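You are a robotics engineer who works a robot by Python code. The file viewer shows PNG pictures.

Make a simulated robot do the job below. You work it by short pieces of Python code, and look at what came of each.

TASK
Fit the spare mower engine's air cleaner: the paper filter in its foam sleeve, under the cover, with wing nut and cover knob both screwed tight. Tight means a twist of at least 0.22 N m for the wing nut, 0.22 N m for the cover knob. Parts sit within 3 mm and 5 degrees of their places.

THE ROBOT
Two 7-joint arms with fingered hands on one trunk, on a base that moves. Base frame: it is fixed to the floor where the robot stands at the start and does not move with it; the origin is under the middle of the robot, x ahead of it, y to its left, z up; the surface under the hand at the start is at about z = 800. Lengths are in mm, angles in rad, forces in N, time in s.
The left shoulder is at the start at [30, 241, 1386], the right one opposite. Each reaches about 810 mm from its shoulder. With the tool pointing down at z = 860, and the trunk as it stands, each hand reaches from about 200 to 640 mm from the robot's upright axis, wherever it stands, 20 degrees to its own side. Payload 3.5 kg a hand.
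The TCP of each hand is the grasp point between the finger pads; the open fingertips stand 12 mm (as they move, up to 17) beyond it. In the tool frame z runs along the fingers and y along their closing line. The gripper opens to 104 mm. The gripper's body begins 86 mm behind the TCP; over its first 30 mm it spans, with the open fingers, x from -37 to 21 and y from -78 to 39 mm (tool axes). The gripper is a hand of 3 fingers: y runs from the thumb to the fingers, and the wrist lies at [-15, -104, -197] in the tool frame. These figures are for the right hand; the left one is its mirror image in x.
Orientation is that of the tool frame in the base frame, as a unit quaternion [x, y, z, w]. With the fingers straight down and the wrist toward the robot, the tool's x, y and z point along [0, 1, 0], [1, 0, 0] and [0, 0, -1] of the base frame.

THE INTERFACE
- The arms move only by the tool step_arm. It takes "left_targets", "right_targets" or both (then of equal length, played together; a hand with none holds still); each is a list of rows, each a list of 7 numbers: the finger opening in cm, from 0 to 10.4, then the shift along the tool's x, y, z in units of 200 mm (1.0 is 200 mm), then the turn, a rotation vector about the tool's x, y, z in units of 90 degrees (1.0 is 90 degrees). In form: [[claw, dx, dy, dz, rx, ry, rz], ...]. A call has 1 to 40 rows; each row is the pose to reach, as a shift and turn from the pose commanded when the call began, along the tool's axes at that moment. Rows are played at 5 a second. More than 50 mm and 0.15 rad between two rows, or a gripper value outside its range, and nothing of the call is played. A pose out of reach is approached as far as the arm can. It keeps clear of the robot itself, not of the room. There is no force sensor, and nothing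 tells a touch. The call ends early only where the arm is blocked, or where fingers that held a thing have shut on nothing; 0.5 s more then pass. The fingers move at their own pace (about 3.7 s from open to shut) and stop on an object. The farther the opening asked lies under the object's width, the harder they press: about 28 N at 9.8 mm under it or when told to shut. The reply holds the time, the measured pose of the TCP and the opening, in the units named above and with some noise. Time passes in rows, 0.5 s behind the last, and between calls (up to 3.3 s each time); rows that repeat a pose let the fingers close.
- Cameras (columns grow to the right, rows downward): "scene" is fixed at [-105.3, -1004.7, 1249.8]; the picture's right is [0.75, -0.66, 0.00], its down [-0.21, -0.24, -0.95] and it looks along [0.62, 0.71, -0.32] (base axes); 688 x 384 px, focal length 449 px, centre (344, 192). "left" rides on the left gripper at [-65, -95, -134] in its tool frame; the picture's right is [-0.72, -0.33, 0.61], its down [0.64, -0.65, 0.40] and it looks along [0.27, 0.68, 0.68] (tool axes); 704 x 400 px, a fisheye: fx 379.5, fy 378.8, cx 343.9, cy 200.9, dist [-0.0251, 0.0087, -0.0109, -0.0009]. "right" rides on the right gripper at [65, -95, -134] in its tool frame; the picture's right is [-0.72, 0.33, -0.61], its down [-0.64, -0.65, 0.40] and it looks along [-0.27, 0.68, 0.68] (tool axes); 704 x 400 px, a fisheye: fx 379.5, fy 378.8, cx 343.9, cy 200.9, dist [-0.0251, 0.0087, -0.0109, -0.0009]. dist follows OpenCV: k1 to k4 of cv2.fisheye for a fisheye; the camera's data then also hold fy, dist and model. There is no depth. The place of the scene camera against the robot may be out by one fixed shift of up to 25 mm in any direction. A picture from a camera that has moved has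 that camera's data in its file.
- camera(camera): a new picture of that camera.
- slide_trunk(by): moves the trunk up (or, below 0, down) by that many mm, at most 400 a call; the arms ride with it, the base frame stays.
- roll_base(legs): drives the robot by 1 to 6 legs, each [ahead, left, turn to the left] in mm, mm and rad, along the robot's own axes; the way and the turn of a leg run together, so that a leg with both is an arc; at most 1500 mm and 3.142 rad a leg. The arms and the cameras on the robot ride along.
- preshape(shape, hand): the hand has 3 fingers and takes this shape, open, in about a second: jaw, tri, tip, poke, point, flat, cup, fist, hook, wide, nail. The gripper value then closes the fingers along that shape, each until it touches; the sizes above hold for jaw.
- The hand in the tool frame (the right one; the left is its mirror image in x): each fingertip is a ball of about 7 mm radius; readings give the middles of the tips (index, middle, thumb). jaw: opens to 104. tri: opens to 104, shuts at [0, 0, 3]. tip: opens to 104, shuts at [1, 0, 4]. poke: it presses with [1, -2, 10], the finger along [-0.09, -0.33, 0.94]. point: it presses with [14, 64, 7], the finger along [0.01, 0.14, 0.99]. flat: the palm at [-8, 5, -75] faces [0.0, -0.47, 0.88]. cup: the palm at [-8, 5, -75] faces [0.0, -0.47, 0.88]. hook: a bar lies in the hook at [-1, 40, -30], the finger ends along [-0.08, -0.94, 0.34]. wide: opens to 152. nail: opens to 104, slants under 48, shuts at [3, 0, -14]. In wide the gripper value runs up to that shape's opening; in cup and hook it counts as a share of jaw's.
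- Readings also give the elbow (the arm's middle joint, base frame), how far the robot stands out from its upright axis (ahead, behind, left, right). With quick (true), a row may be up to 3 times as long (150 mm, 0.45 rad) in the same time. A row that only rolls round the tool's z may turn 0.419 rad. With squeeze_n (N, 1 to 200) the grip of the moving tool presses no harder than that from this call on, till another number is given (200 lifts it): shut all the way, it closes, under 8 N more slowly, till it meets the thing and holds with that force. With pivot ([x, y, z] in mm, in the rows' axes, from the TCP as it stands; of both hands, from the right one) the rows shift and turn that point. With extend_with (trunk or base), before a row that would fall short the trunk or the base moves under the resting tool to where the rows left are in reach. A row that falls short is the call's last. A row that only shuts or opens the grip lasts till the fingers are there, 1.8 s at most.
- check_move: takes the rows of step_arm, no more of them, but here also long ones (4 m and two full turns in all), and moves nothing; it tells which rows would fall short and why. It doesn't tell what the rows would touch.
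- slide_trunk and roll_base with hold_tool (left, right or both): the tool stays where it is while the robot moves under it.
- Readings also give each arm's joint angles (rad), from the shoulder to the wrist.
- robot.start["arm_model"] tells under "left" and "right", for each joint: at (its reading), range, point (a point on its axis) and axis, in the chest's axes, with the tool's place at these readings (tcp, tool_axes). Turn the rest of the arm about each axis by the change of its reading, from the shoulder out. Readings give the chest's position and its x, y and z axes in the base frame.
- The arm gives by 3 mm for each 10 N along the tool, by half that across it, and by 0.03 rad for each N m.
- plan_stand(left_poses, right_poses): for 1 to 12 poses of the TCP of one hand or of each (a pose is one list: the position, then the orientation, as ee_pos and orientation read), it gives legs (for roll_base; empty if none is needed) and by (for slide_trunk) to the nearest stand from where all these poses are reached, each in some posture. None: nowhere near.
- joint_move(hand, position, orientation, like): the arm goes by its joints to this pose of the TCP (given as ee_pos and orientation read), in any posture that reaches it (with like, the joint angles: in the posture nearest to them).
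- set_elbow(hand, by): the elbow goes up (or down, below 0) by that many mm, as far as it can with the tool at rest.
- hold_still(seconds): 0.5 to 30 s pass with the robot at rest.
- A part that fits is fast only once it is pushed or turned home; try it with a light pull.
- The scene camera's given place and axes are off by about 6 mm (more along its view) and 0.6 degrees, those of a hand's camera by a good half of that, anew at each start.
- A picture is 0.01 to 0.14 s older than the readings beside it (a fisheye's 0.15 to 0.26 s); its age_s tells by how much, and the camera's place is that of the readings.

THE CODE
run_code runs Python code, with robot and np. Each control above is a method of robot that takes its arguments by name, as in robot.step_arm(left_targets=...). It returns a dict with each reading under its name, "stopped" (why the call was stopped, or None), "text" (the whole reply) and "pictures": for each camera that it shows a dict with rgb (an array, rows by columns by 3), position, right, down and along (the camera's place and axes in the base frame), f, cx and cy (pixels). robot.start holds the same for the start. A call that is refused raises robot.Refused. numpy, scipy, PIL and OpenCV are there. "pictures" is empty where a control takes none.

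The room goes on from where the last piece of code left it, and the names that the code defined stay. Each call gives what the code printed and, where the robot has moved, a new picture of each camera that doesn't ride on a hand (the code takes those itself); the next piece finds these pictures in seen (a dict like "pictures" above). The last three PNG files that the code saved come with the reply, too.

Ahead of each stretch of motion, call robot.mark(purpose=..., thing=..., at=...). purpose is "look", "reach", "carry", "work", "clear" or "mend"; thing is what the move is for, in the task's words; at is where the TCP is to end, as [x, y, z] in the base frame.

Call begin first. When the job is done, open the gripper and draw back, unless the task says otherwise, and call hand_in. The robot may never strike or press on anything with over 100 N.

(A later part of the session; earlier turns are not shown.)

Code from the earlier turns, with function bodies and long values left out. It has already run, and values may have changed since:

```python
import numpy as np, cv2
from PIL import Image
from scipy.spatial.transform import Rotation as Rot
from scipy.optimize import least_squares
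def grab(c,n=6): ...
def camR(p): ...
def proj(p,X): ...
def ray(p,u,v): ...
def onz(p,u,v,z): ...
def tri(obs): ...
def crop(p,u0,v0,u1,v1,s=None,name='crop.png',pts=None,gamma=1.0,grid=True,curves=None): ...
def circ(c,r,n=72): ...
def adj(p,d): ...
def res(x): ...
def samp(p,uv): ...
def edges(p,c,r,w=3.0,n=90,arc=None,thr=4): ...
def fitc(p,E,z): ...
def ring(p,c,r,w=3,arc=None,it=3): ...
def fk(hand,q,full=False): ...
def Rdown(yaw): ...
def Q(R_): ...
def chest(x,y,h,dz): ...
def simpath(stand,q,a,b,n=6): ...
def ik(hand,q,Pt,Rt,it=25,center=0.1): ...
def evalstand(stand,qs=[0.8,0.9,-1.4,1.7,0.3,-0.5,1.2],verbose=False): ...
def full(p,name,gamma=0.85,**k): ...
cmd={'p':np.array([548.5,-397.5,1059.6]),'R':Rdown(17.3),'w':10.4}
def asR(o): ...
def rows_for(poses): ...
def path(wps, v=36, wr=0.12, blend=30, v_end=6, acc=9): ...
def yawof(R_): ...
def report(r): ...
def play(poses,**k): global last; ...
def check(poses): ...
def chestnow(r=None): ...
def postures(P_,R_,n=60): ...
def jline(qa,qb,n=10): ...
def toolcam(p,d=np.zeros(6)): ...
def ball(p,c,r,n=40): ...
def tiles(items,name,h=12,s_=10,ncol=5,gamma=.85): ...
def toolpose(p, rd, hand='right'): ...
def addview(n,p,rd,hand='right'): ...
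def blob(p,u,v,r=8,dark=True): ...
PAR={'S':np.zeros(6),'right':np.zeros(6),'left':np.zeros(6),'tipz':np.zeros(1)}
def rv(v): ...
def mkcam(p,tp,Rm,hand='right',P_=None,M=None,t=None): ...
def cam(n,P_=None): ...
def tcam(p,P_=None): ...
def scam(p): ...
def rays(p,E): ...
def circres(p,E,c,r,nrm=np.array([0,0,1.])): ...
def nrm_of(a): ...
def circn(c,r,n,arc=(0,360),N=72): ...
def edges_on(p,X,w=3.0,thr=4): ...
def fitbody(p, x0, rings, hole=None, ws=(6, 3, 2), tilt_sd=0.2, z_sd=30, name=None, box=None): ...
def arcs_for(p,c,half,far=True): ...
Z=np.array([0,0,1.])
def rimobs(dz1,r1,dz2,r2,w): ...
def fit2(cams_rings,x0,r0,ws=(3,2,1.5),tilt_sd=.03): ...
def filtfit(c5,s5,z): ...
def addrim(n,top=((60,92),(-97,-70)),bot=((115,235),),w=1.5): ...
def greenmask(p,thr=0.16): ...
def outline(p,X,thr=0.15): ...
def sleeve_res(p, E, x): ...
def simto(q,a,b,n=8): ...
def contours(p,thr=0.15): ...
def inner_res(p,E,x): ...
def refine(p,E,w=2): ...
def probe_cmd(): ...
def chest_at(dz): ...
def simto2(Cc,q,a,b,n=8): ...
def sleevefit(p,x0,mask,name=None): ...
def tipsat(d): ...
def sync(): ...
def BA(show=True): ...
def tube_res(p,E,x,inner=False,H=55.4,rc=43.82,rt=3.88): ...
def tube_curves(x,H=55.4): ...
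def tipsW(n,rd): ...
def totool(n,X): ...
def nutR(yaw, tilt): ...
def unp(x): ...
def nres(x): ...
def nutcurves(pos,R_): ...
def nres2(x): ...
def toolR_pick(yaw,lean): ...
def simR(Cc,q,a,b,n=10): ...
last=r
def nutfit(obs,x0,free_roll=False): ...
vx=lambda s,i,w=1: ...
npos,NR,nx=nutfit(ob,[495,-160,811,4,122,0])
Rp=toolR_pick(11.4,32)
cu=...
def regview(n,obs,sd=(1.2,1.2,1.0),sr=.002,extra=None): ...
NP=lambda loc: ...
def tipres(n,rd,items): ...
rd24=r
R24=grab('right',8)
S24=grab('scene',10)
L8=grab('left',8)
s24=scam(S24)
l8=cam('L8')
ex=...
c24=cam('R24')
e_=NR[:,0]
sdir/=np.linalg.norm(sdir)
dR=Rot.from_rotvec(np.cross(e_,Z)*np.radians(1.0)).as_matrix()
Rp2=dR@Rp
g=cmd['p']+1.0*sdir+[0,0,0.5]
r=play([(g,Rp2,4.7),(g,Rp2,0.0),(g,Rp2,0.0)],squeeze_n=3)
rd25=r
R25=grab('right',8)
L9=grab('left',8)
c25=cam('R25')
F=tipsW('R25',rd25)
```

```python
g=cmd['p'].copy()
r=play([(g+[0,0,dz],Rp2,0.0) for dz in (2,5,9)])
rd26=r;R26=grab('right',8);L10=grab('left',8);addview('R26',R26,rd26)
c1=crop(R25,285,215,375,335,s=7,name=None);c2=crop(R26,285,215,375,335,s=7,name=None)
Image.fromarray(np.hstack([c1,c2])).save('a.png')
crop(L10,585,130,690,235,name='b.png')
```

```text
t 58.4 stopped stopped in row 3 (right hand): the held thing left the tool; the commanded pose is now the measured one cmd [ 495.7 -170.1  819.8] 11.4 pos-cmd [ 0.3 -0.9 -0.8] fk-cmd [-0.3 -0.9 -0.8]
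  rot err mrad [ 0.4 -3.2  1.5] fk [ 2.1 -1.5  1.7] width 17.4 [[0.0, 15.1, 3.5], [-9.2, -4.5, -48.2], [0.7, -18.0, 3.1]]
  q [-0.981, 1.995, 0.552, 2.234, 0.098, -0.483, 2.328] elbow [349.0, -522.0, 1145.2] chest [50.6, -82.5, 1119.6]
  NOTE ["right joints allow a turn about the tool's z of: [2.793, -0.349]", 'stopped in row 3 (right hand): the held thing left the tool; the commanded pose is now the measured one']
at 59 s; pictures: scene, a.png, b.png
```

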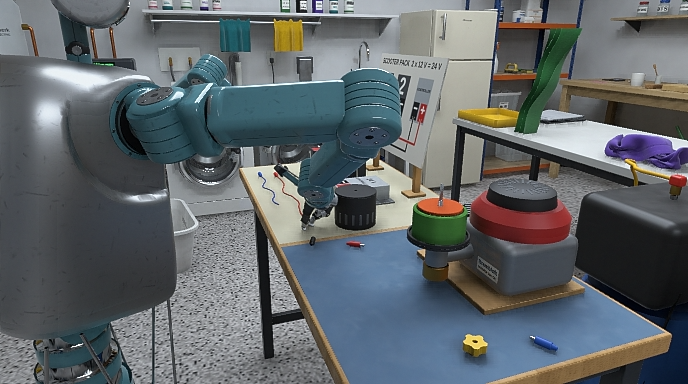

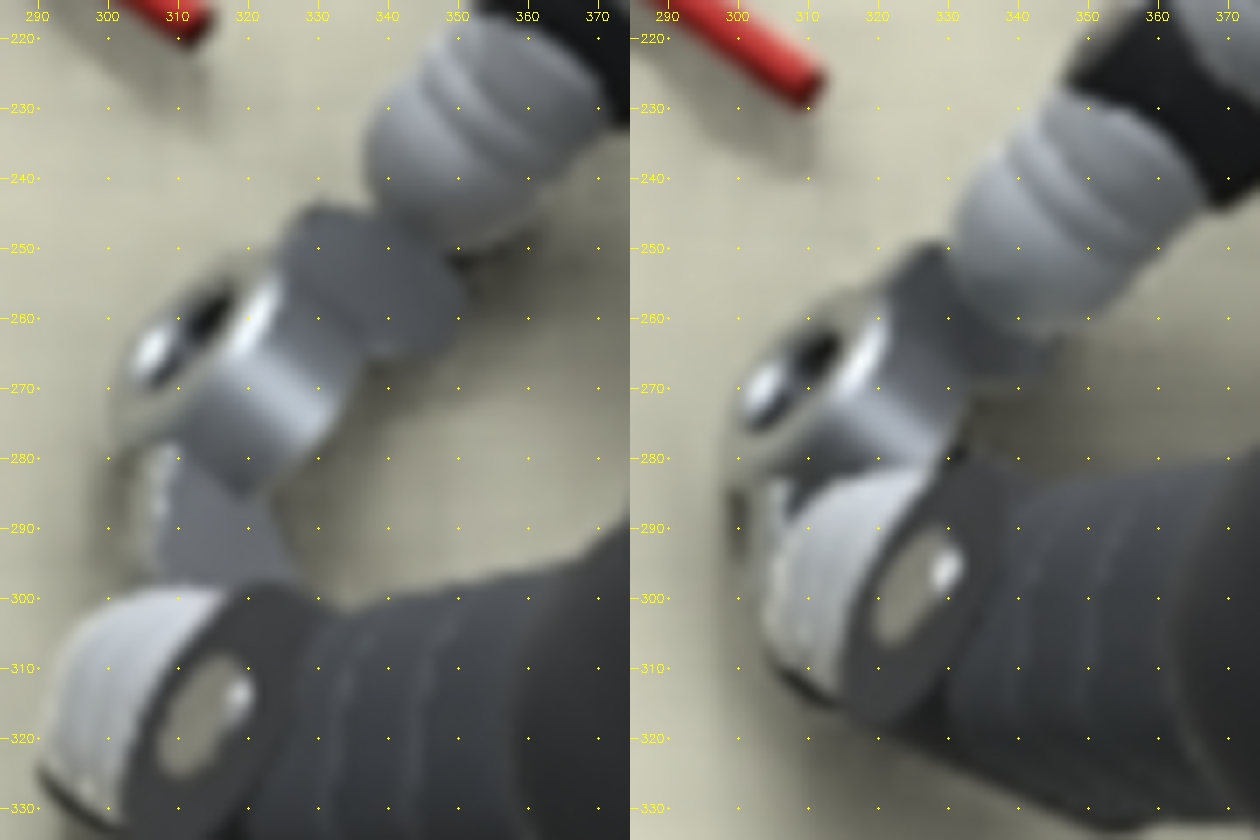

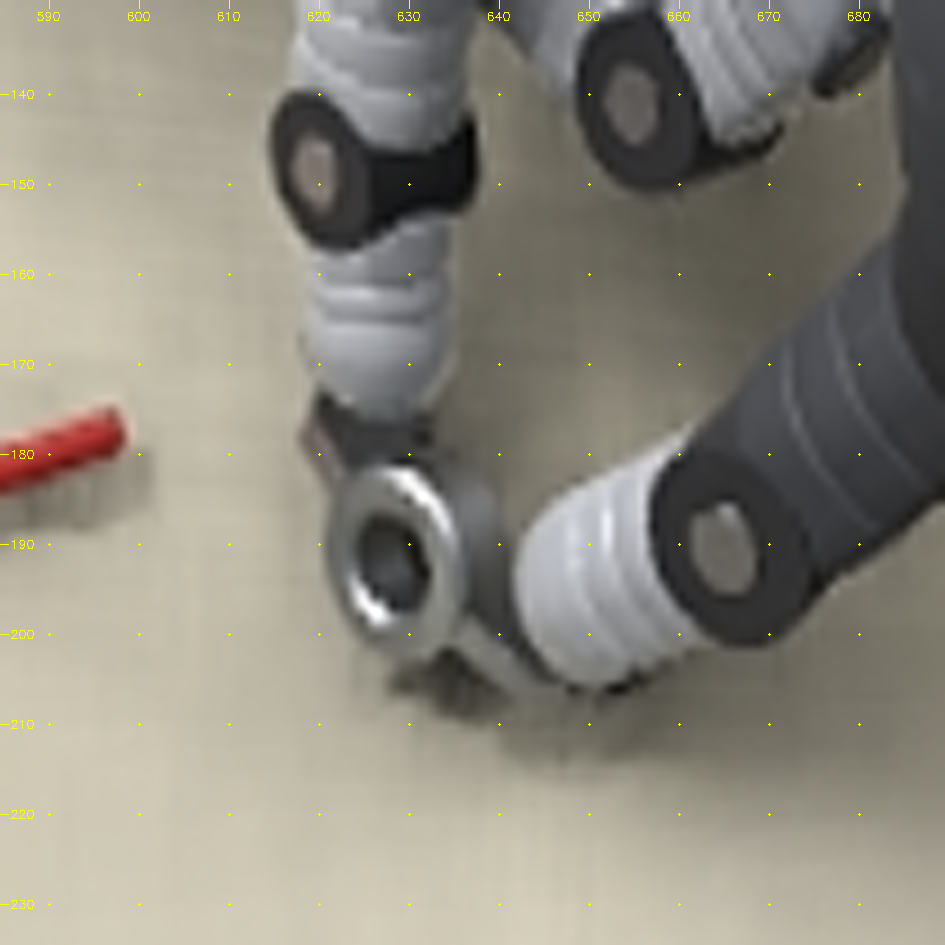

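```python
cmd['w']=0.0;sync()
Cc=chestnow()
for yw in (60,90,120):
    q=np.array(last['right_joint angles']);a=(cmd['p'],cmd['R']);print(yw)
    for n_,p_,R_ in [('pre',[494,-167,835],toolR_pick(11,5)),('pick',[494,-167,798],toolR_pick(11,5)),('lift',[505,-200,930],toolR_pick(20,0)),('mid',[520,-400,1020],toolR_pick(yw*.7,-50)),('hover',[522,-535,1030],toolR_pick(yw,-116)),('on',[522,-535,1003],toolR_pick(yw,-116))]:
        q,e=simR(Cc,q,a,(p_,R_));a=(p_,R_);print('  ',n_,e,q.round(2),(Cc[0]@fk('right',q,True)[2][3]+Cc[1]).round(0))
```

```text
sync dp [ 0.66 -0.46 -1.21] drot mrad [ 1.1 -2.3  0.6]
60
   pre 0.0 [-0.79  2.43  0.51  2.32  0.6  -0.91  2.14] [ 399. -420. 1224.]
   pick 0.0 [-0.97  2.39  0.59  2.27  0.5  -0.96  2.13] [ 411. -426. 1181.]
   lift 0.0 [-0.4   2.26  0.47  2.35  1.05 -0.81  1.52] [ 337. -480. 1267.]
   mid 16.7 [ 0.51  2.23 -0.39  2.49  0.77 -0.8   0.63] [ 187. -548. 1292.]
   hover 41.9 [ 0.66  1.98 -1.51  2.16 -1.4  -1.45  1.05] [ 188. -593. 1201.]
   on 0.0 [ 0.67  1.9  -1.56  2.1  -1.43 -1.49  1.03] [ 198. -597. 1178.]
90
   pre 0.0 [-0.79  2.43  0.51  2.32  0.6  -0.91  2.14] [ 399. -420. 1224.]
   pick 0.0 [-0.97  2.39  0.59  2.27  0.5  -0.96  2.13] [ 411. -426. 1181.]
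   lift 0.0 [-0.4   2.26  0.47  2.35  1.05 -0.81  1.52] [ 337. -480. 1267.]
   mid 5.0 [ 0.8   2.28 -0.79  2.48  0.63 -0.32  0.35] [ 131. -563. 1277.]
   hover 0.4 [ 2.6   2.45 -2.17  1.74 -0.22  0.95 -0.42] [  74. -548.  945.]
   on 0.0 [ 2.52  2.4  -2.27  1.68 -0.05  0.98 -0.62] [  72. -558.  962.]
120
   pre 0.0 [-0.79  2.43  0.51  2.32  0.6  -0.91  2.14] [ 399. -420. 1224.]
   pick 0.0 [-0.97  2.39  0.59  2.27  0.5  -0.96  2.13] [ 411. -426. 1181.]
   lift 0.0 [-0.4   2.26  0.47  2.35  1.05 -0.81  1.52] [ 337. -480. 1267.]
   mid 0.0 [ 0.63  2.4  -0.87  2.28  0.69  0.31  0.06] [ 140. -537. 1312.]
   hover 0.0 [ 1.43  1.71 -1.96  1.14  0.67  1.82 -0.87] [ 212. -601. 1111.]
   on 0.0 [ 1.32  1.63 -1.98  1.07  0.74  1.89 -0.95] [ 231. -595. 1102.]
at 59 s; pictures: scene
```

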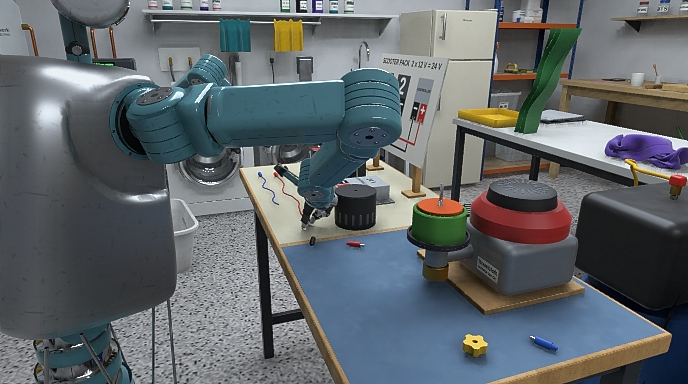

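```python
Rn=toolR_pick(11.4,12)
robot.mark(purpose='mend',thing='wing nut',at=[494,-168,806])
play(path([([495,-168,832],Rn,4.6)],v=20,wr=0.1),squeeze_n=200)
r=robot.preshape(shape='nail',hand='right');last=r;cmd['w']=10.4;report(r)
r=play([(cmd['p'],Rn,4.6)]*2)
rd27=r;R27=grab('right',8);L11=grab('left',8);S27=grab('scene',10);addview('R27',R27,rd27);addview('L11',L11,rd27,'left');PAR['vL11']=PAR['vL8'].copy()
c27=cam('R27');F=tipsW('R27',rd27);print(F.round(1))
crop(c27,270,180,420,350,name='a.png',curves=[proj(c27,c) for c in cu]+[ball(c27,f,7) for f in F])
l=cam('L11');crop(l,570,100,704,240,name='b.png',curves=[proj(l,c) for c in cu]+[ball(l,f,7) for f in F])
s27=scam(S27);crop(s27,280,185,335,240,name='c.png',s=16,curves=[ball(s27,f,7,20) for f in F],gamma=.7)
```

```text
t 60.2 stopped None cmd [ 495. -168.  832.] 11.4 pos-cmd [-0.8 -2.3  0.7] fk-cmd [-1.2 -2.   0.3]
  rot err mrad [ 1.5 -1.3  4.6] fk [3.8 0.8 3.3] width 46.5 [[-0.6, 30.3, 3.5], [-8.8, -3.9, -46.7], [0.0, -31.4, 2.4]]
  q [-0.773, 2.335, 0.45, 2.32, 0.461, -0.778, 2.208] elbow [388.6, -447.1, 1214.9] chest [50.6, -82.5, 1119.6]
  NOTE ["right joints allow a turn about the tool's z of: [1.571, -2.967]"]
t 61.1 stopped None cmd [ 495. -168.  832.] 11.4 pos-cmd [-1.  -2.   0.6] fk-cmd [-1.5 -2.  -0.2]
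  rot err mrad [2.7 0.2 4.7] fk [3.2 1.2 4.7] width 97.0 [[-0.1, 57.7, 2.2], [-8.8, -3.9, -46.7], [0.3, -58.7, 1.8]]
  q [-0.775, 2.335, 0.45, 2.32, 0.459, -0.778, 2.208] elbow [388.6, -447.1, 1214.9] chest [50.6, -82.5, 1119.7]
t 63.6 stopped None cmd [ 495. -168.  832.] 11.4 pos-cmd [-1.  -2.   0.6] fk-cmd [-1.5 -2.  -0.2]
  rot err mrad [2.7 0.2 4.7] fk [3.2 1.2 4.7] width 44.6 [[1.7, 29.6, -14.1], [-8.8, -3.9, -46.7], [1.1, -31.0, -14.2]]
  q [-0.775, 2.335, 0.45, 2.32, 0.459, -0.778, 2.208] elbow [388.6, -447.1, 1214.9] chest [50.6, -82.5, 1119.7]
  NOTE ["right joints allow a turn about the tool's z of: [1.571, -2.967]"]
[[ 523.7 -165.3  847.1]
 [ 494.3 -188.9  876.6]
 [ 464.5 -178.2  846.9]]
at 64 s; pictures: scene, a.png, b.png, c.png
```

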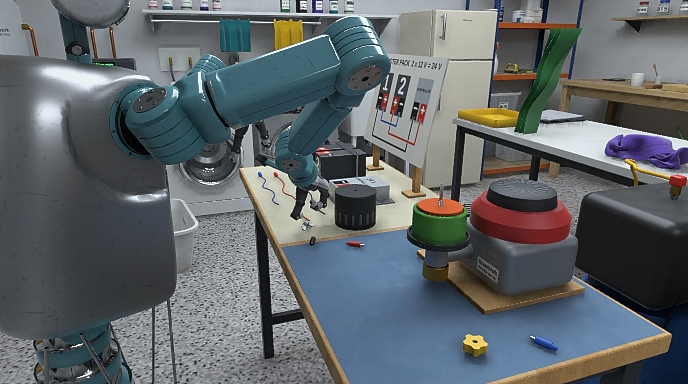

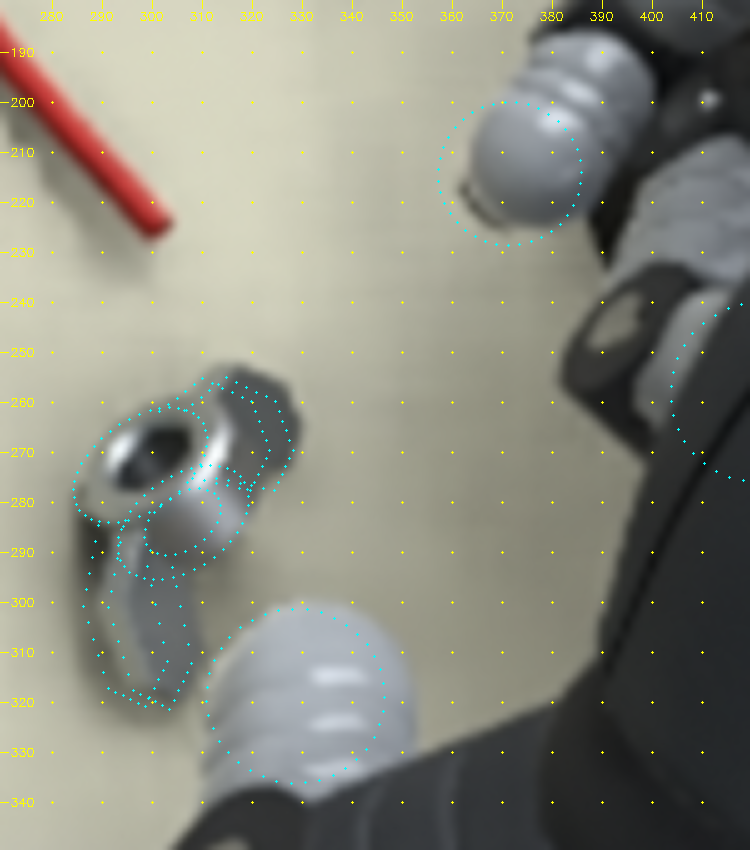

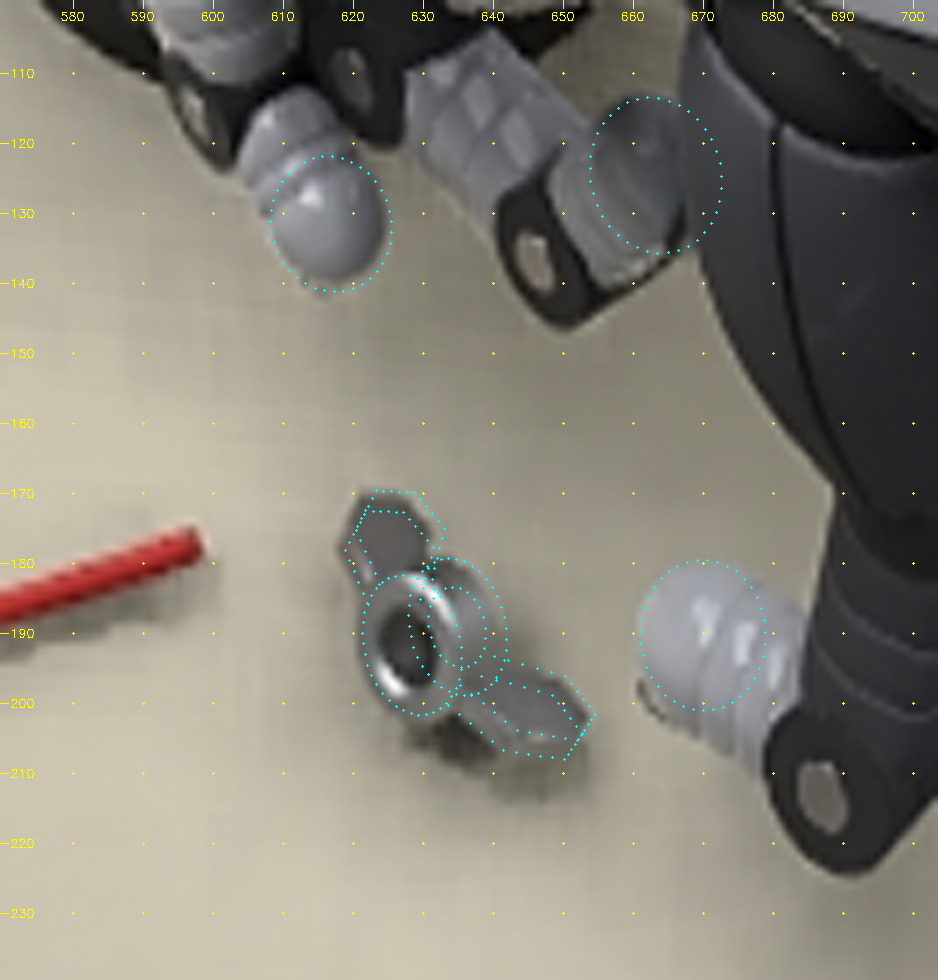

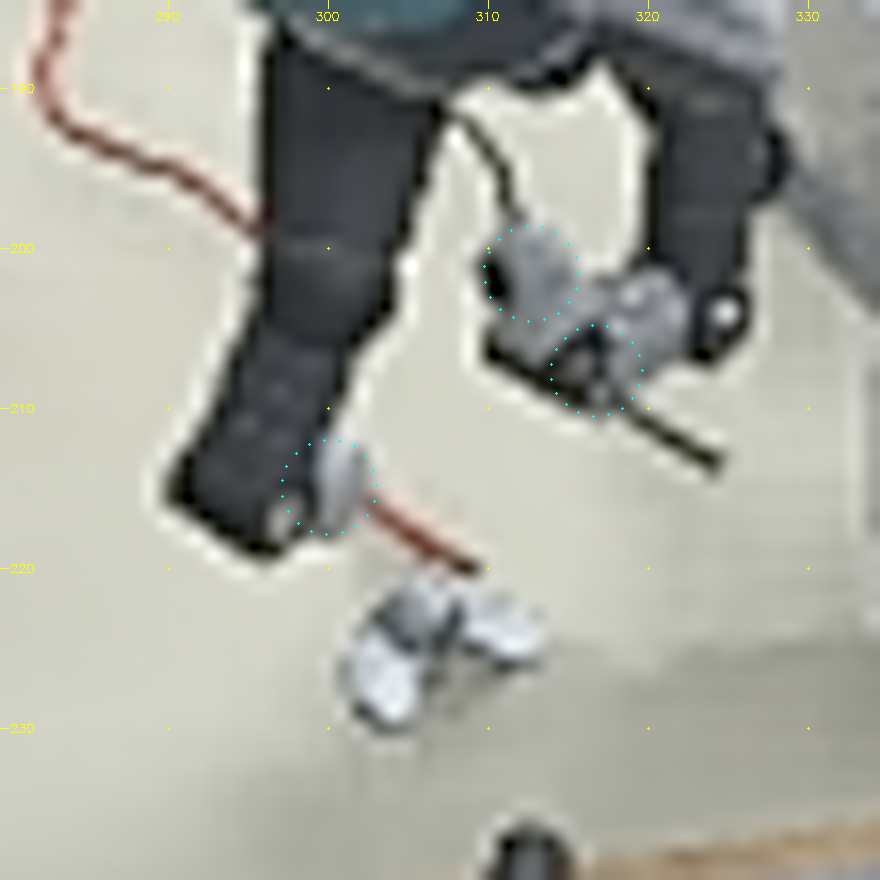

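```python
regview('L11',[(PAR['prw'],(598.3,177.2)),(PAR['pcover'],blob(L11,599.5,4.5,4) if False else (599.8,3.5))]);l=cam('L11')
crop(l,610,160,665,220,name='b.png',curves=[proj(l,c) for c in cu],s=14)
def Rpitch(yaw,pitch): 
    R_=Rdown(yaw);return R_@Rot.from_euler('x',-pitch,degrees=True).as_matrix()
print(Rpitch(0,10)[:,2])
Cc=chestnow()
for yw,pt in ((60,8),(70,12),(80,15),(101,18)):
    q=np.array(last['right_joint angles']);a=(cmd['p'],cmd['R']);R_=Rpitch(yw,pt);o=R_@[14,63,0];print(yw,pt)
    for n_,p_ in [('pre',[494,-166,840]),('down',[494,-166,812]),('end',[488,-135,812])]:
        p_=np.array(p_)-o;q,e=simR(Cc,q,a,(p_,R_));a=(p_,R_);print('  ',n_,e,q.round(2),(Cc[0]@fk('right',q,True)[2][3]+Cc[1]).round(0),p_.round(0))
```

```text
L11 corr [-0.29  0.73 -0.17] [0.2 0.2 0.2] res [0.1 0.2 0.2 0. ]
[ 0.17364818  0.         -0.98480775]
60 8
   pre 0.0 [-0.49  2.08  0.06  2.25 -0.02 -0.13  1.6 ] [ 330. -522. 1210.] [ 475. -227.  831.]
   down 0.0 [-0.66  2.03  0.17  2.2  -0.06 -0.16  1.56] [ 338. -526. 1183.] [ 475. -227.  803.]
   end 0.0 [-0.78  2.1   0.3   2.24 -0.03 -0.26  1.6 ] [ 358. -507. 1181.] [ 469. -196.  803.]
70 12
   pre 0.0 [-0.59  1.98  0.17  2.1  -0.18  0.12  1.56] [ 325. -538. 1182.] [ 486. -229.  827.]
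   down 0.0 [-0.78  1.94  0.31  2.06 -0.18  0.1   1.5 ] [ 331. -538. 1157.] [ 486. -229.  799.]
   end 0.0 [-0.88  2.01  0.41  2.1  -0.14 -0.    1.51] [ 349. -522. 1157.] [ 480. -198.  799.]
80 15
   pre 0.0 [-0.79  1.92  0.41  1.94 -0.23  0.37  1.47] [ 329. -540. 1155.] [ 497. -228.  824.]
   down 0.0 [-0.95  1.95  0.48  1.89 -0.1   0.35  1.3 ] [ 339. -534. 1142.] [ 497. -228.  796.]
   end 0.0 [-0.98  2.03  0.51  1.94  0.04  0.26  1.22] [ 356. -517. 1146.] [ 491. -197.  796.]
101 18
   pre 0.0 [-1.08  2.09  0.67  1.57 -0.12  0.85  1.2 ] [ 373. -499. 1140.] [ 519. -222.  821.]
   down 0.0 [-1.09  2.19  0.52  1.51  0.1   0.84  0.99] [ 389. -477. 1142.] [ 519. -222.  793.]
   end 0.0 [-1.06  2.29  0.46  1.56  0.25  0.77  0.92] [ 402. -454. 1153.] [ 513. -191.  793.]
at 64 s; pictures: b.png
```

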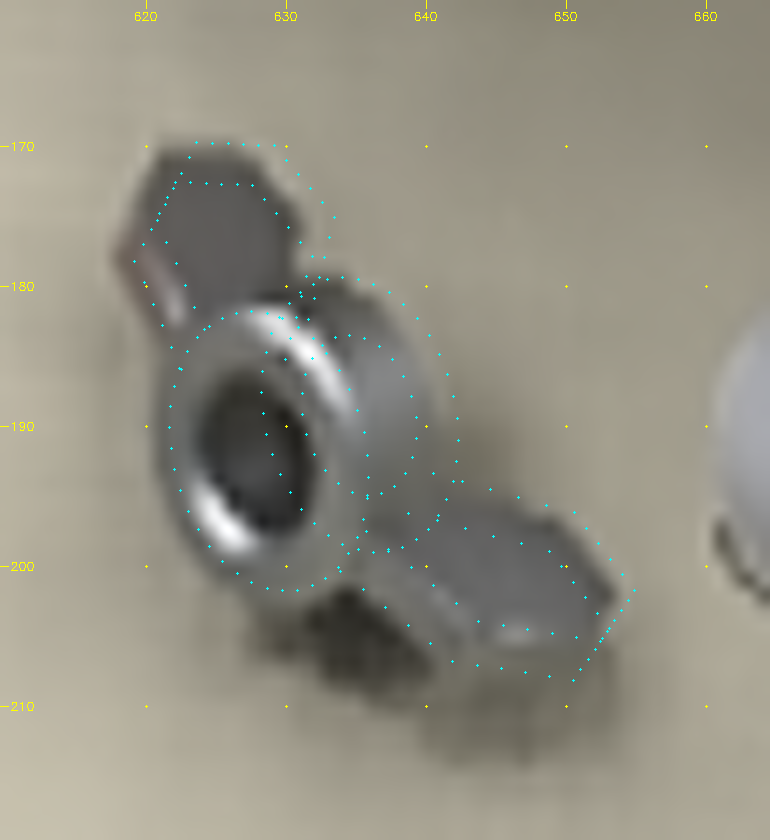

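```python
ob=[(l,[0,0,0],(627.5,192.3)),(l,vx(1,0),(619.3,175.5)),(l,vx(1,1),(621.5,170.3)),(l,vx(1,2),(627,169.8)),(l,vx(1,3),(631.3,175.3)),(l,vx(-1,2),(653.8,202)),(l,vx(-1,3),(649.5,196))]
def nutfit_flat(obs,x0,z=812.6,tilt=125.8):
    def res(x): return np.concatenate([proj(p,np.array([x[0],x[1],z])+nutR(x[2],tilt)@np.array(loc))[0]-uv for p,loc,uv in obs])
    s=least_squares(res,x0,loss='soft_l1');print(s.x.round(2),np.abs(s.fun).round(1));return np.array([s.x[0],s.x[1],z]),nutR(s.x[2],tilt)
npos,NR=nutfit_flat(ob,[492,-157,11]);cu=nutcurves(npos,NR)
sdir=np.array([NR[0,2],NR[1,2],0]);sdir/=np.linalg.norm(sdir);e_=NR[:,0]
P1=npos+NR@[0,-7.7,9.3];P1[2]=800.9;B0=P1+5.7*sdir+[0,0,23.3];print(P1,B0)
robot.mark(purpose='mend',thing='wing nut',at=[481,-230,813])
r=robot.preshape(shape='point',hand='right');last=r;report(r);print(r['text'][-200:])
tipi=np.array(r['right_fingertips'][0]);Rq=Rpitch(65,9);wpt=cmd['w']=10.4
g=B0+[0,0,7]-Rq@tipi
pp=path([(g+[0,0,8],Rq,wpt),(g,Rq,wpt)],v=25,wr=0.11,blend=6,v_end=4)
t=robot.check_move(right_targets=rows_for(pp))['text'];print(len(pp),t)
print(np.array([p+R_@tipi for p,R_,w in pp]).round(0))
```

```text
[ 492.35 -156.16   12.66] [0.2 0.1 0.2 0.3 0.3 0.1 0.3 0.5 0.4 0.  0.1 0.6 0.3 0. ]
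[ 493.01165387 -159.12913388  800.9       ] [ 494.26056003 -164.69062948  824.2       ]
t 65.2 stopped None cmd [ 495. -168.  832.] 11.4 pos-cmd [-1.  -2.   0.7] fk-cmd [-1.5 -2.  -0.2]
  rot err mrad [2.7 0.2 4.7] fk [3.2 1.2 4.7] width 0.0 [[14.2, 65.0, -0.6], [-10.0, -7.8, -51.4], [19.6, 33.0, -27.7]]
  q [-0.775, 2.335, 0.45, 2.32, 0.459, -0.778, 2.208] elbow [388.6, -447.1, 1214.9] chest [50.6, -82.5, 1119.7]
heading: [-17.0, -102.9, 0.301]
stands out: [547.0, 240.0, 304.0, 524.0]
chest position: [50.6, -82.5, 1119.7]
chest axes: [[0.9345, 0.2894, -0.2071], [-0.2958, 0.9552, 0.0], [0.1978, 0.0613, 0.9783]]
11 every row is in reach
right fingertips at the last pose, as now bent (base frame): [[494.0, -165.0, 832.0], [482.0, -248.0, 871.0], [475.0, -196.0, 854.0]]
[[ 554. -142.  836.]
 [ 551. -142.  837.]
 [ 545. -143.  838.]
 [ 539. -145.  838.]
 [ 532. -147.  839.]
 [ 525. -150.  840.]
 [ 517. -153.  840.]
 [ 509. -157.  840.]
 [ 500. -161.  839.]
 [ 494. -164.  838.]
 [ 494. -165.  831.]]
at 65 s; pictures: scene
```

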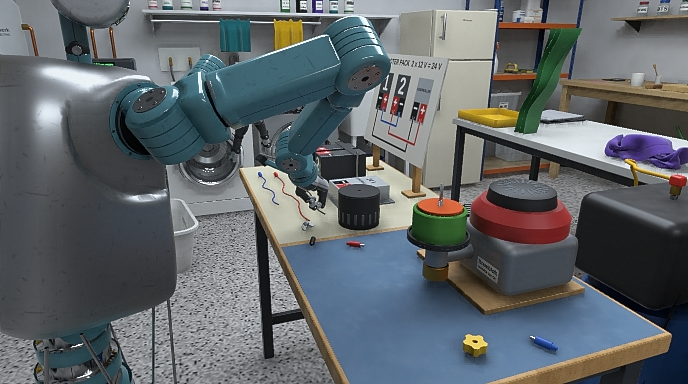

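```python
r=play(pp)
def snap(n,r,left=True):
    Rr=grab('right',8);addview('R%d'%n,Rr,r);Ss=grab('scene',8)
    if left:
        Ll=grab('left',8);addview('L%d'%n,Ll,r,'left');PAR['vL%d'%n]=PAR['vL11'].copy()
    return cam('R%d'%n),scam(Ss),(cam('L%d'%n) if left else None)
rd28=r;c28,s28,l28=snap(28,r);F=tipsW('R28',r);print(F.round(1))
crop(c28,290,130,400,240,name='a.png',curves=[proj(c28,c) for c in cu]+[ball(c28,f,7) for f in F[:1]],pts=proj(c28,[PAR['prw']]))
crop(l28,580,140,680,230,name='b.png',curves=[proj(l28,c) for c in cu]+[ball(l28,f,7) for f in F[:1]],pts=proj(l28,[PAR['prw']]))
crop(s28,285,195,335,240,name='c.png',s=16,curves=[ball(s28,f,7,20) for f in F[:1]],gamma=.9)
```

```text
t 67.9 stopped None cmd [ 480.  -228.8  820.4] 65.0 pos-cmd [-0.2 -0.8  1.2] fk-cmd [-0.  -0.4  1. ]
  rot err mrad [-1.3  0.1  1.8] fk [-3.4 -0.8  3. ] width 96.1 [[14.0, 62.6, -0.2], [-10.6, -6.9, -56.9], [17.8, 30.6, -26.8]]
  q [-0.552, 2.044, 0.105, 2.171, -0.131, -0.016, 1.606] elbow [332.0, -526.9, 1194.9] chest [50.9, -81.6, 1119.0]
  NOTE ["right joints allow a turn about the tool's z of: [2.269, -6.283]"]
[[ 493.5 -168.3  831.1]
 [ 483.1 -248.9  876.3]
 [ 474.9 -199.2  852.4]]
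at 68 s; pictures: scene, a.png, b.png, c.png
```

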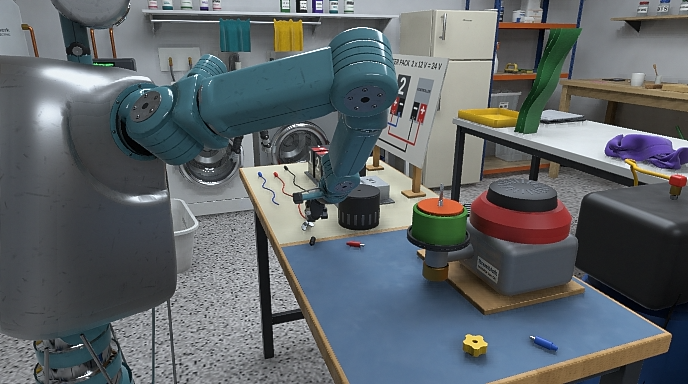

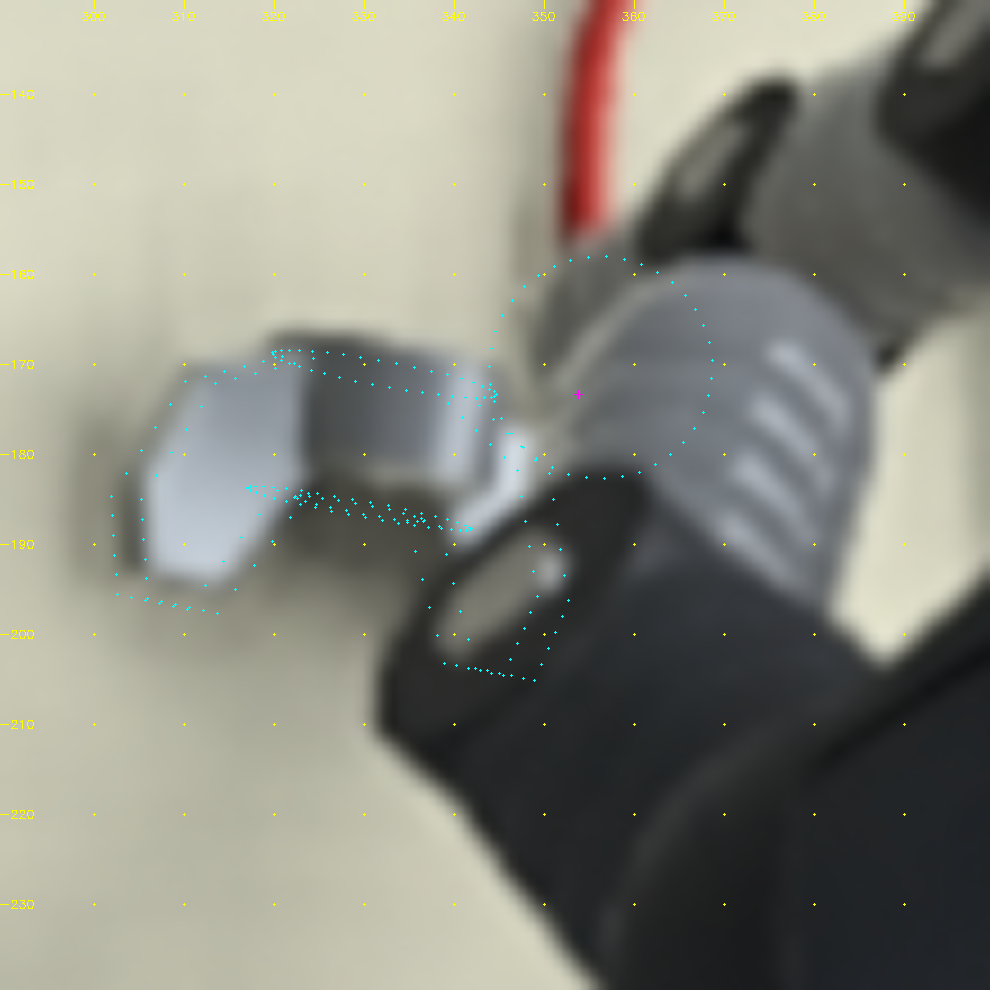

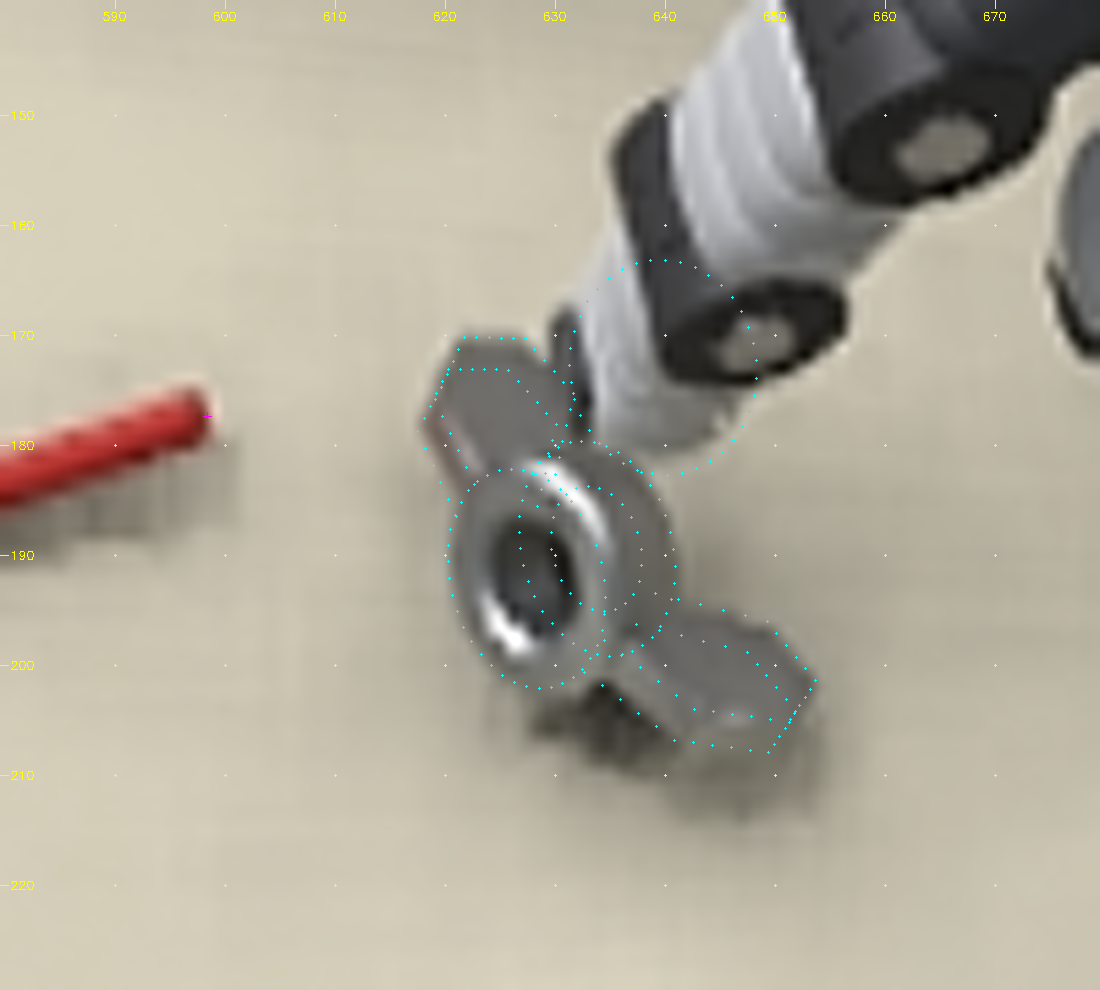

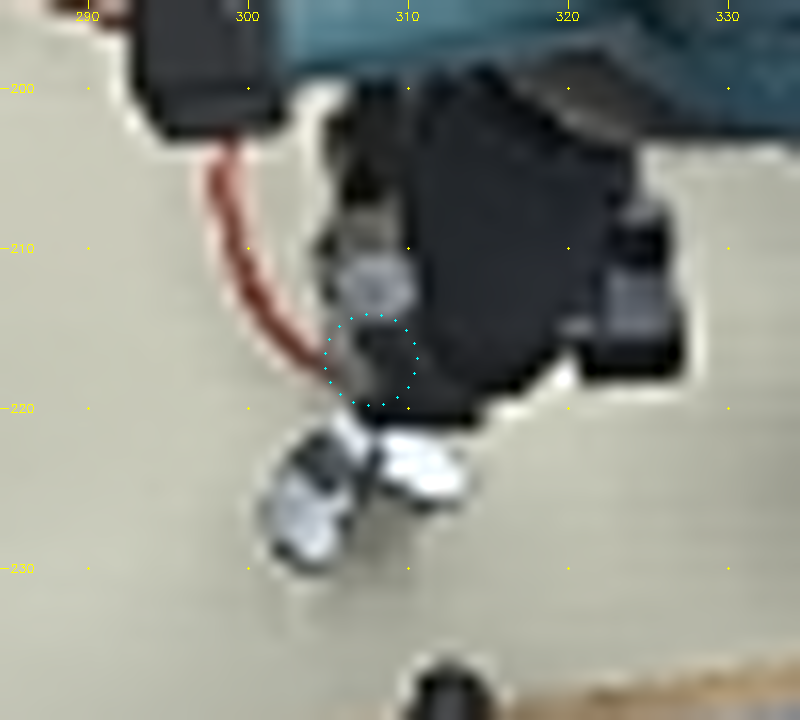

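```python
regview('L28',[(PAR['prw'],(598.3,177.0)),(NP([0,0,0]),(627.6,192.3))]);l28=cam('L28')
ex=tipres('R28',rd28,[(l28,0,[0,0,-1.8],(640.3,171.5),1.2)])
regview('R28',[(NP(vx(-1,0)),(310.5,171.5)),(NP(vx(-1,1)),(305,183)),(NP(vx(-1,2)),(306,193.3)),(NP(vx(-1,3)),(314.7,195))],extra=ex)
F=tipsW('R28',rd28);d=B0-F[0];print(F[0].round(1),d.round(1))
g=cmd['p']+d+[0,0,-1.8]
r=play([(g+[0,0,5.5],Rq,10.4),(g+[0,0,2.5],Rq,10.4),(g,Rq,10.4)])
rd29=r;c29,s29,l29=snap(29,r);F=tipsW('R29',r);print(F[0].round(1))
crop(c29,290,120,400,230,name='a.png',curves=[proj(c29,c) for c in cu]+[ball(c29,f,7) for f in F[:1]],pts=proj(c29,[PAR['prw']]),s=7)
crop(l29,580,140,680,230,name='b.png',curves=[proj(l29,c) for c in cu]+[ball(l29,f,7) for f in F[:1]],pts=proj(l29,[PAR['prw']]),s=9)
```

```text
L28 corr [-0.23  0.73 -0.23] [0.4 0.2 0.1] res [0.1 0.4 0.2 0.2]
R28 corr [ 0.51 -0.82 -0.65] [-0.1  0.1 -0.1] res [2.9 1.4 0.2 0.  0.2 0.7 1.1 0.7]
[ 494.  -169.2  830.4] [ 0.3  4.5 -6.2]
t 68.8 stopped None cmd [ 480.3 -224.3  812.4] 65.0 pos-cmd [-0.7 -1.2  1.2] fk-cmd [-1.  -1.1  1.5]
  rot err mrad [-1.3  0.1  1.8] fk [-2.3 -0.3  2.2] width 0.0 [[13.8, 63.3, 0.0], [-10.6, -6.9, -56.9], [17.8, 30.6, -26.8]]
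  q [-0.611, 2.039, 0.15, 2.164, -0.134, -0.035, 1.599] elbow [338.2, -524.9, 1186.6] chest [50.8, -81.5, 1119.0]
  NOTE ["right joints allow a turn about the tool's z of: [2.269, -6.283]"]
[ 493.6 -163.7  822.9]
at 69 s; pictures: scene, a.png, b.png
```

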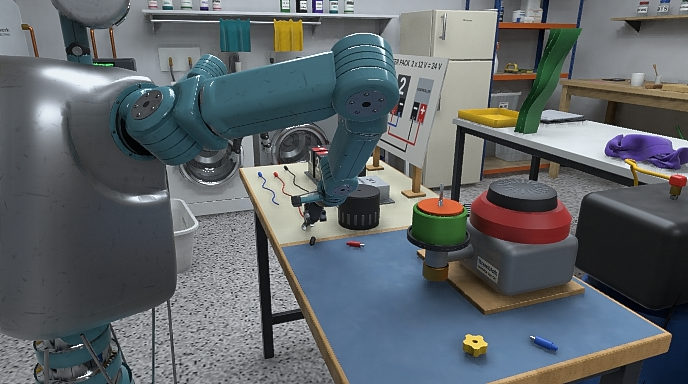

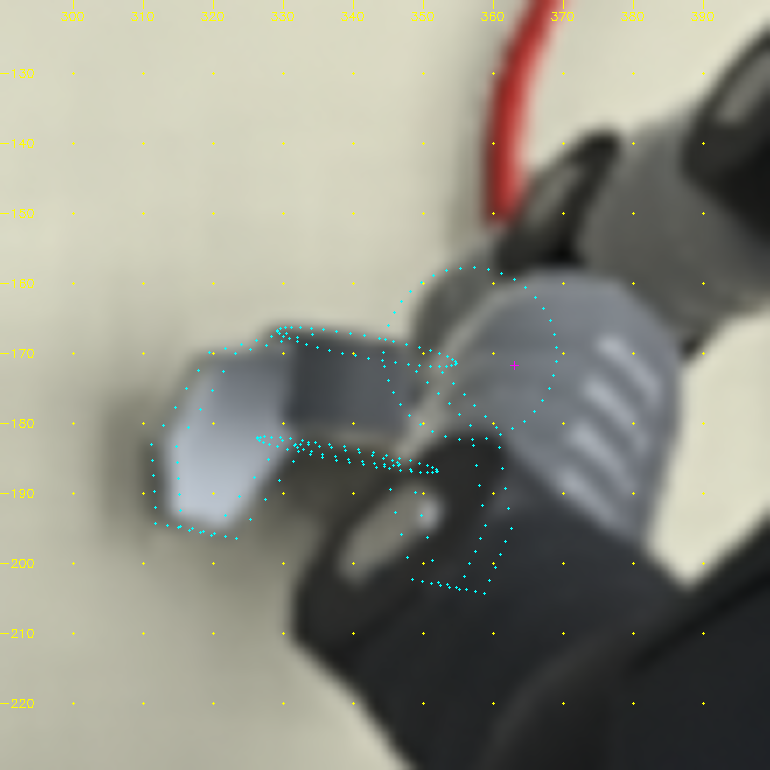

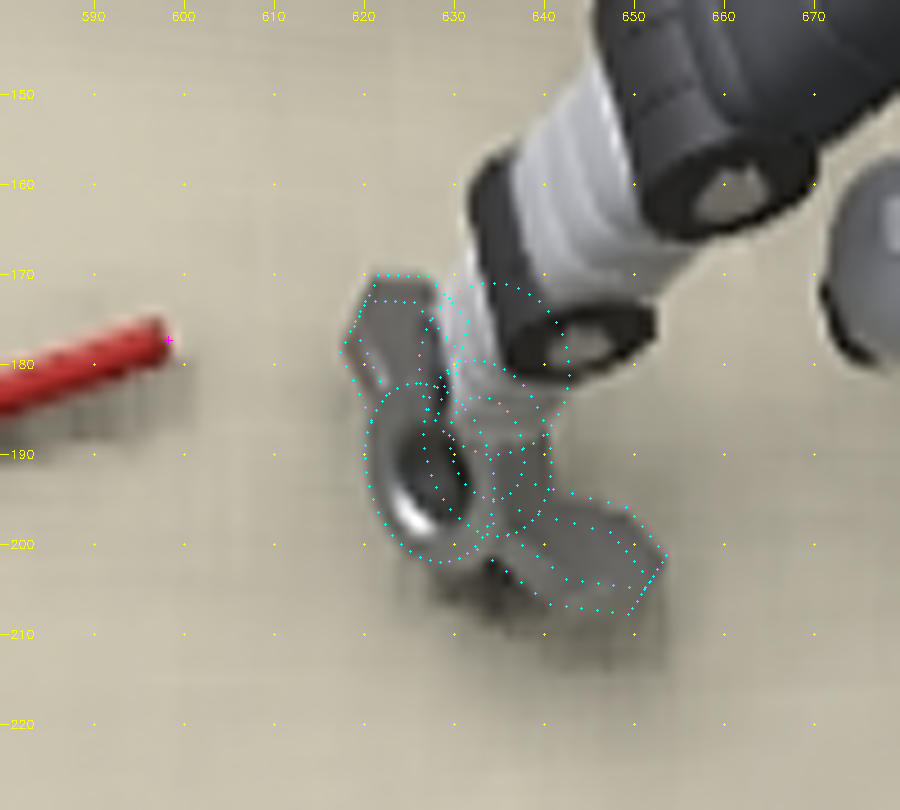

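```python
g=cmd['p']+[0,0,-2.4]+0.3*sdir
r=play([(g,Rq,10.4)])
rd30=r;c30,s30,l30=snap(30,r);F=tipsW('R30',r);print(F[0].round(1))
def show2(c,l,F):
    c1=crop(c,295,130,385,220,name=None,curves=[proj(c,k) for k in cu]+[ball(c,F[0],7)],s=7)
    c2=crop(l,590,145,680,235,name=None,curves=[proj(l,k) for k in cu]+[ball(l,F[0],7)],pts=proj(l,[PAR['prw']]),s=7)
    Image.fromarray(np.hstack([c1,c2])).save('a.png')
show2(c30,l30,F)
def track(pa,pb,u,v,h=7,sr=12):
    A=cv2.resize(pa['rgb'][v-h:v+h+1,u-h:u+h+1].astype(np.float32),None,fx=10,fy=10,interpolation=cv2.INTER_CUBIC)
    Bm=cv2.resize(pb['rgb'][v-h-sr:v+h+sr+1,u-h-sr:u+h+sr+1].astype(np.float32),None,fx=10,fy=10,interpolation=cv2.INTER_CUBIC)
    m=cv2.matchTemplate(Bm,A,cv2.TM_CCOEFF_NORMED);_,mx,_,loc=cv2.minMaxLoc(m);return np.array(loc)/10-sr,round(mx,2)
print('DIP',track(l29,l30,644,178),'wire',track(l29,l30,594,178),'wing',track(l29,l30,647,202),'expected',proj(l30,F[0]+[0,0,12])-proj(l30,F[0]+[0,0,14.4]))
```

```text
t 69.4 stopped None cmd [ 480.4 -224.6  810. ] 65.0 pos-cmd [ 0.  -1.   0.5] fk-cmd [-1.3 -0.6  1.1]
  rot err mrad [ 5.8 -5.4 -0.8] fk [ 3.7 -1.9  2.8] width 0.0 [[13.2, 64.8, -0.8], [-10.6, -6.9, -56.9], [17.8, 30.6, -26.8]]
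  q [-0.632, 2.025, 0.166, 2.159, -0.141, -0.035, 1.592] elbow [334.5, -528.0, 1184.8] chest [50.7, -81.5, 1119.0]
  NOTE ["right joints allow a turn about the tool's z of: [2.269, -5.061]"]
[ 495.6 -163.2  822.1]
DIP (array([-2.7,  1.4]), 0.97) wire (array([-0.2, -0.1]), 0.99) wing (array([-0.4, -0.9]), 0.87) expected [[-0.04100713  1.58903256]]
at 70 s; pictures: scene, a.png
```

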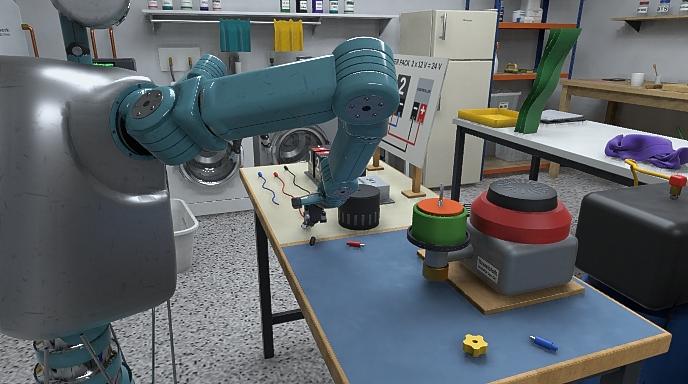

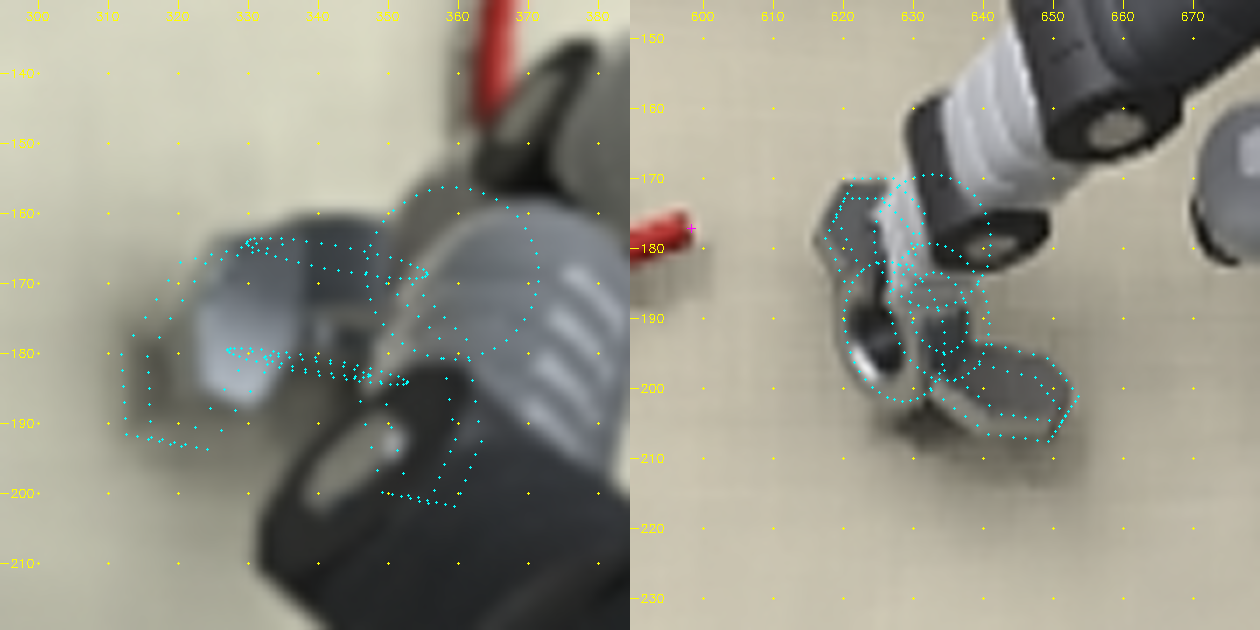

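```python
c1=crop(c30,305,145,365,205,name=None,s=10,gamma=.6);c2=crop(l30,605,160,665,220,name=None,s=10,gamma=.7)
Image.fromarray(np.hstack([c1,c2])).save('a.png')
c1=crop(s29,294,210,320,236,name=None,s=22);c2=crop(s30,294,210,320,236,name=None,s=22)
Image.fromarray(np.hstack([c1,c2])).save('b.png')
```

```text
at 70 s; pictures: a.png, b.png
```

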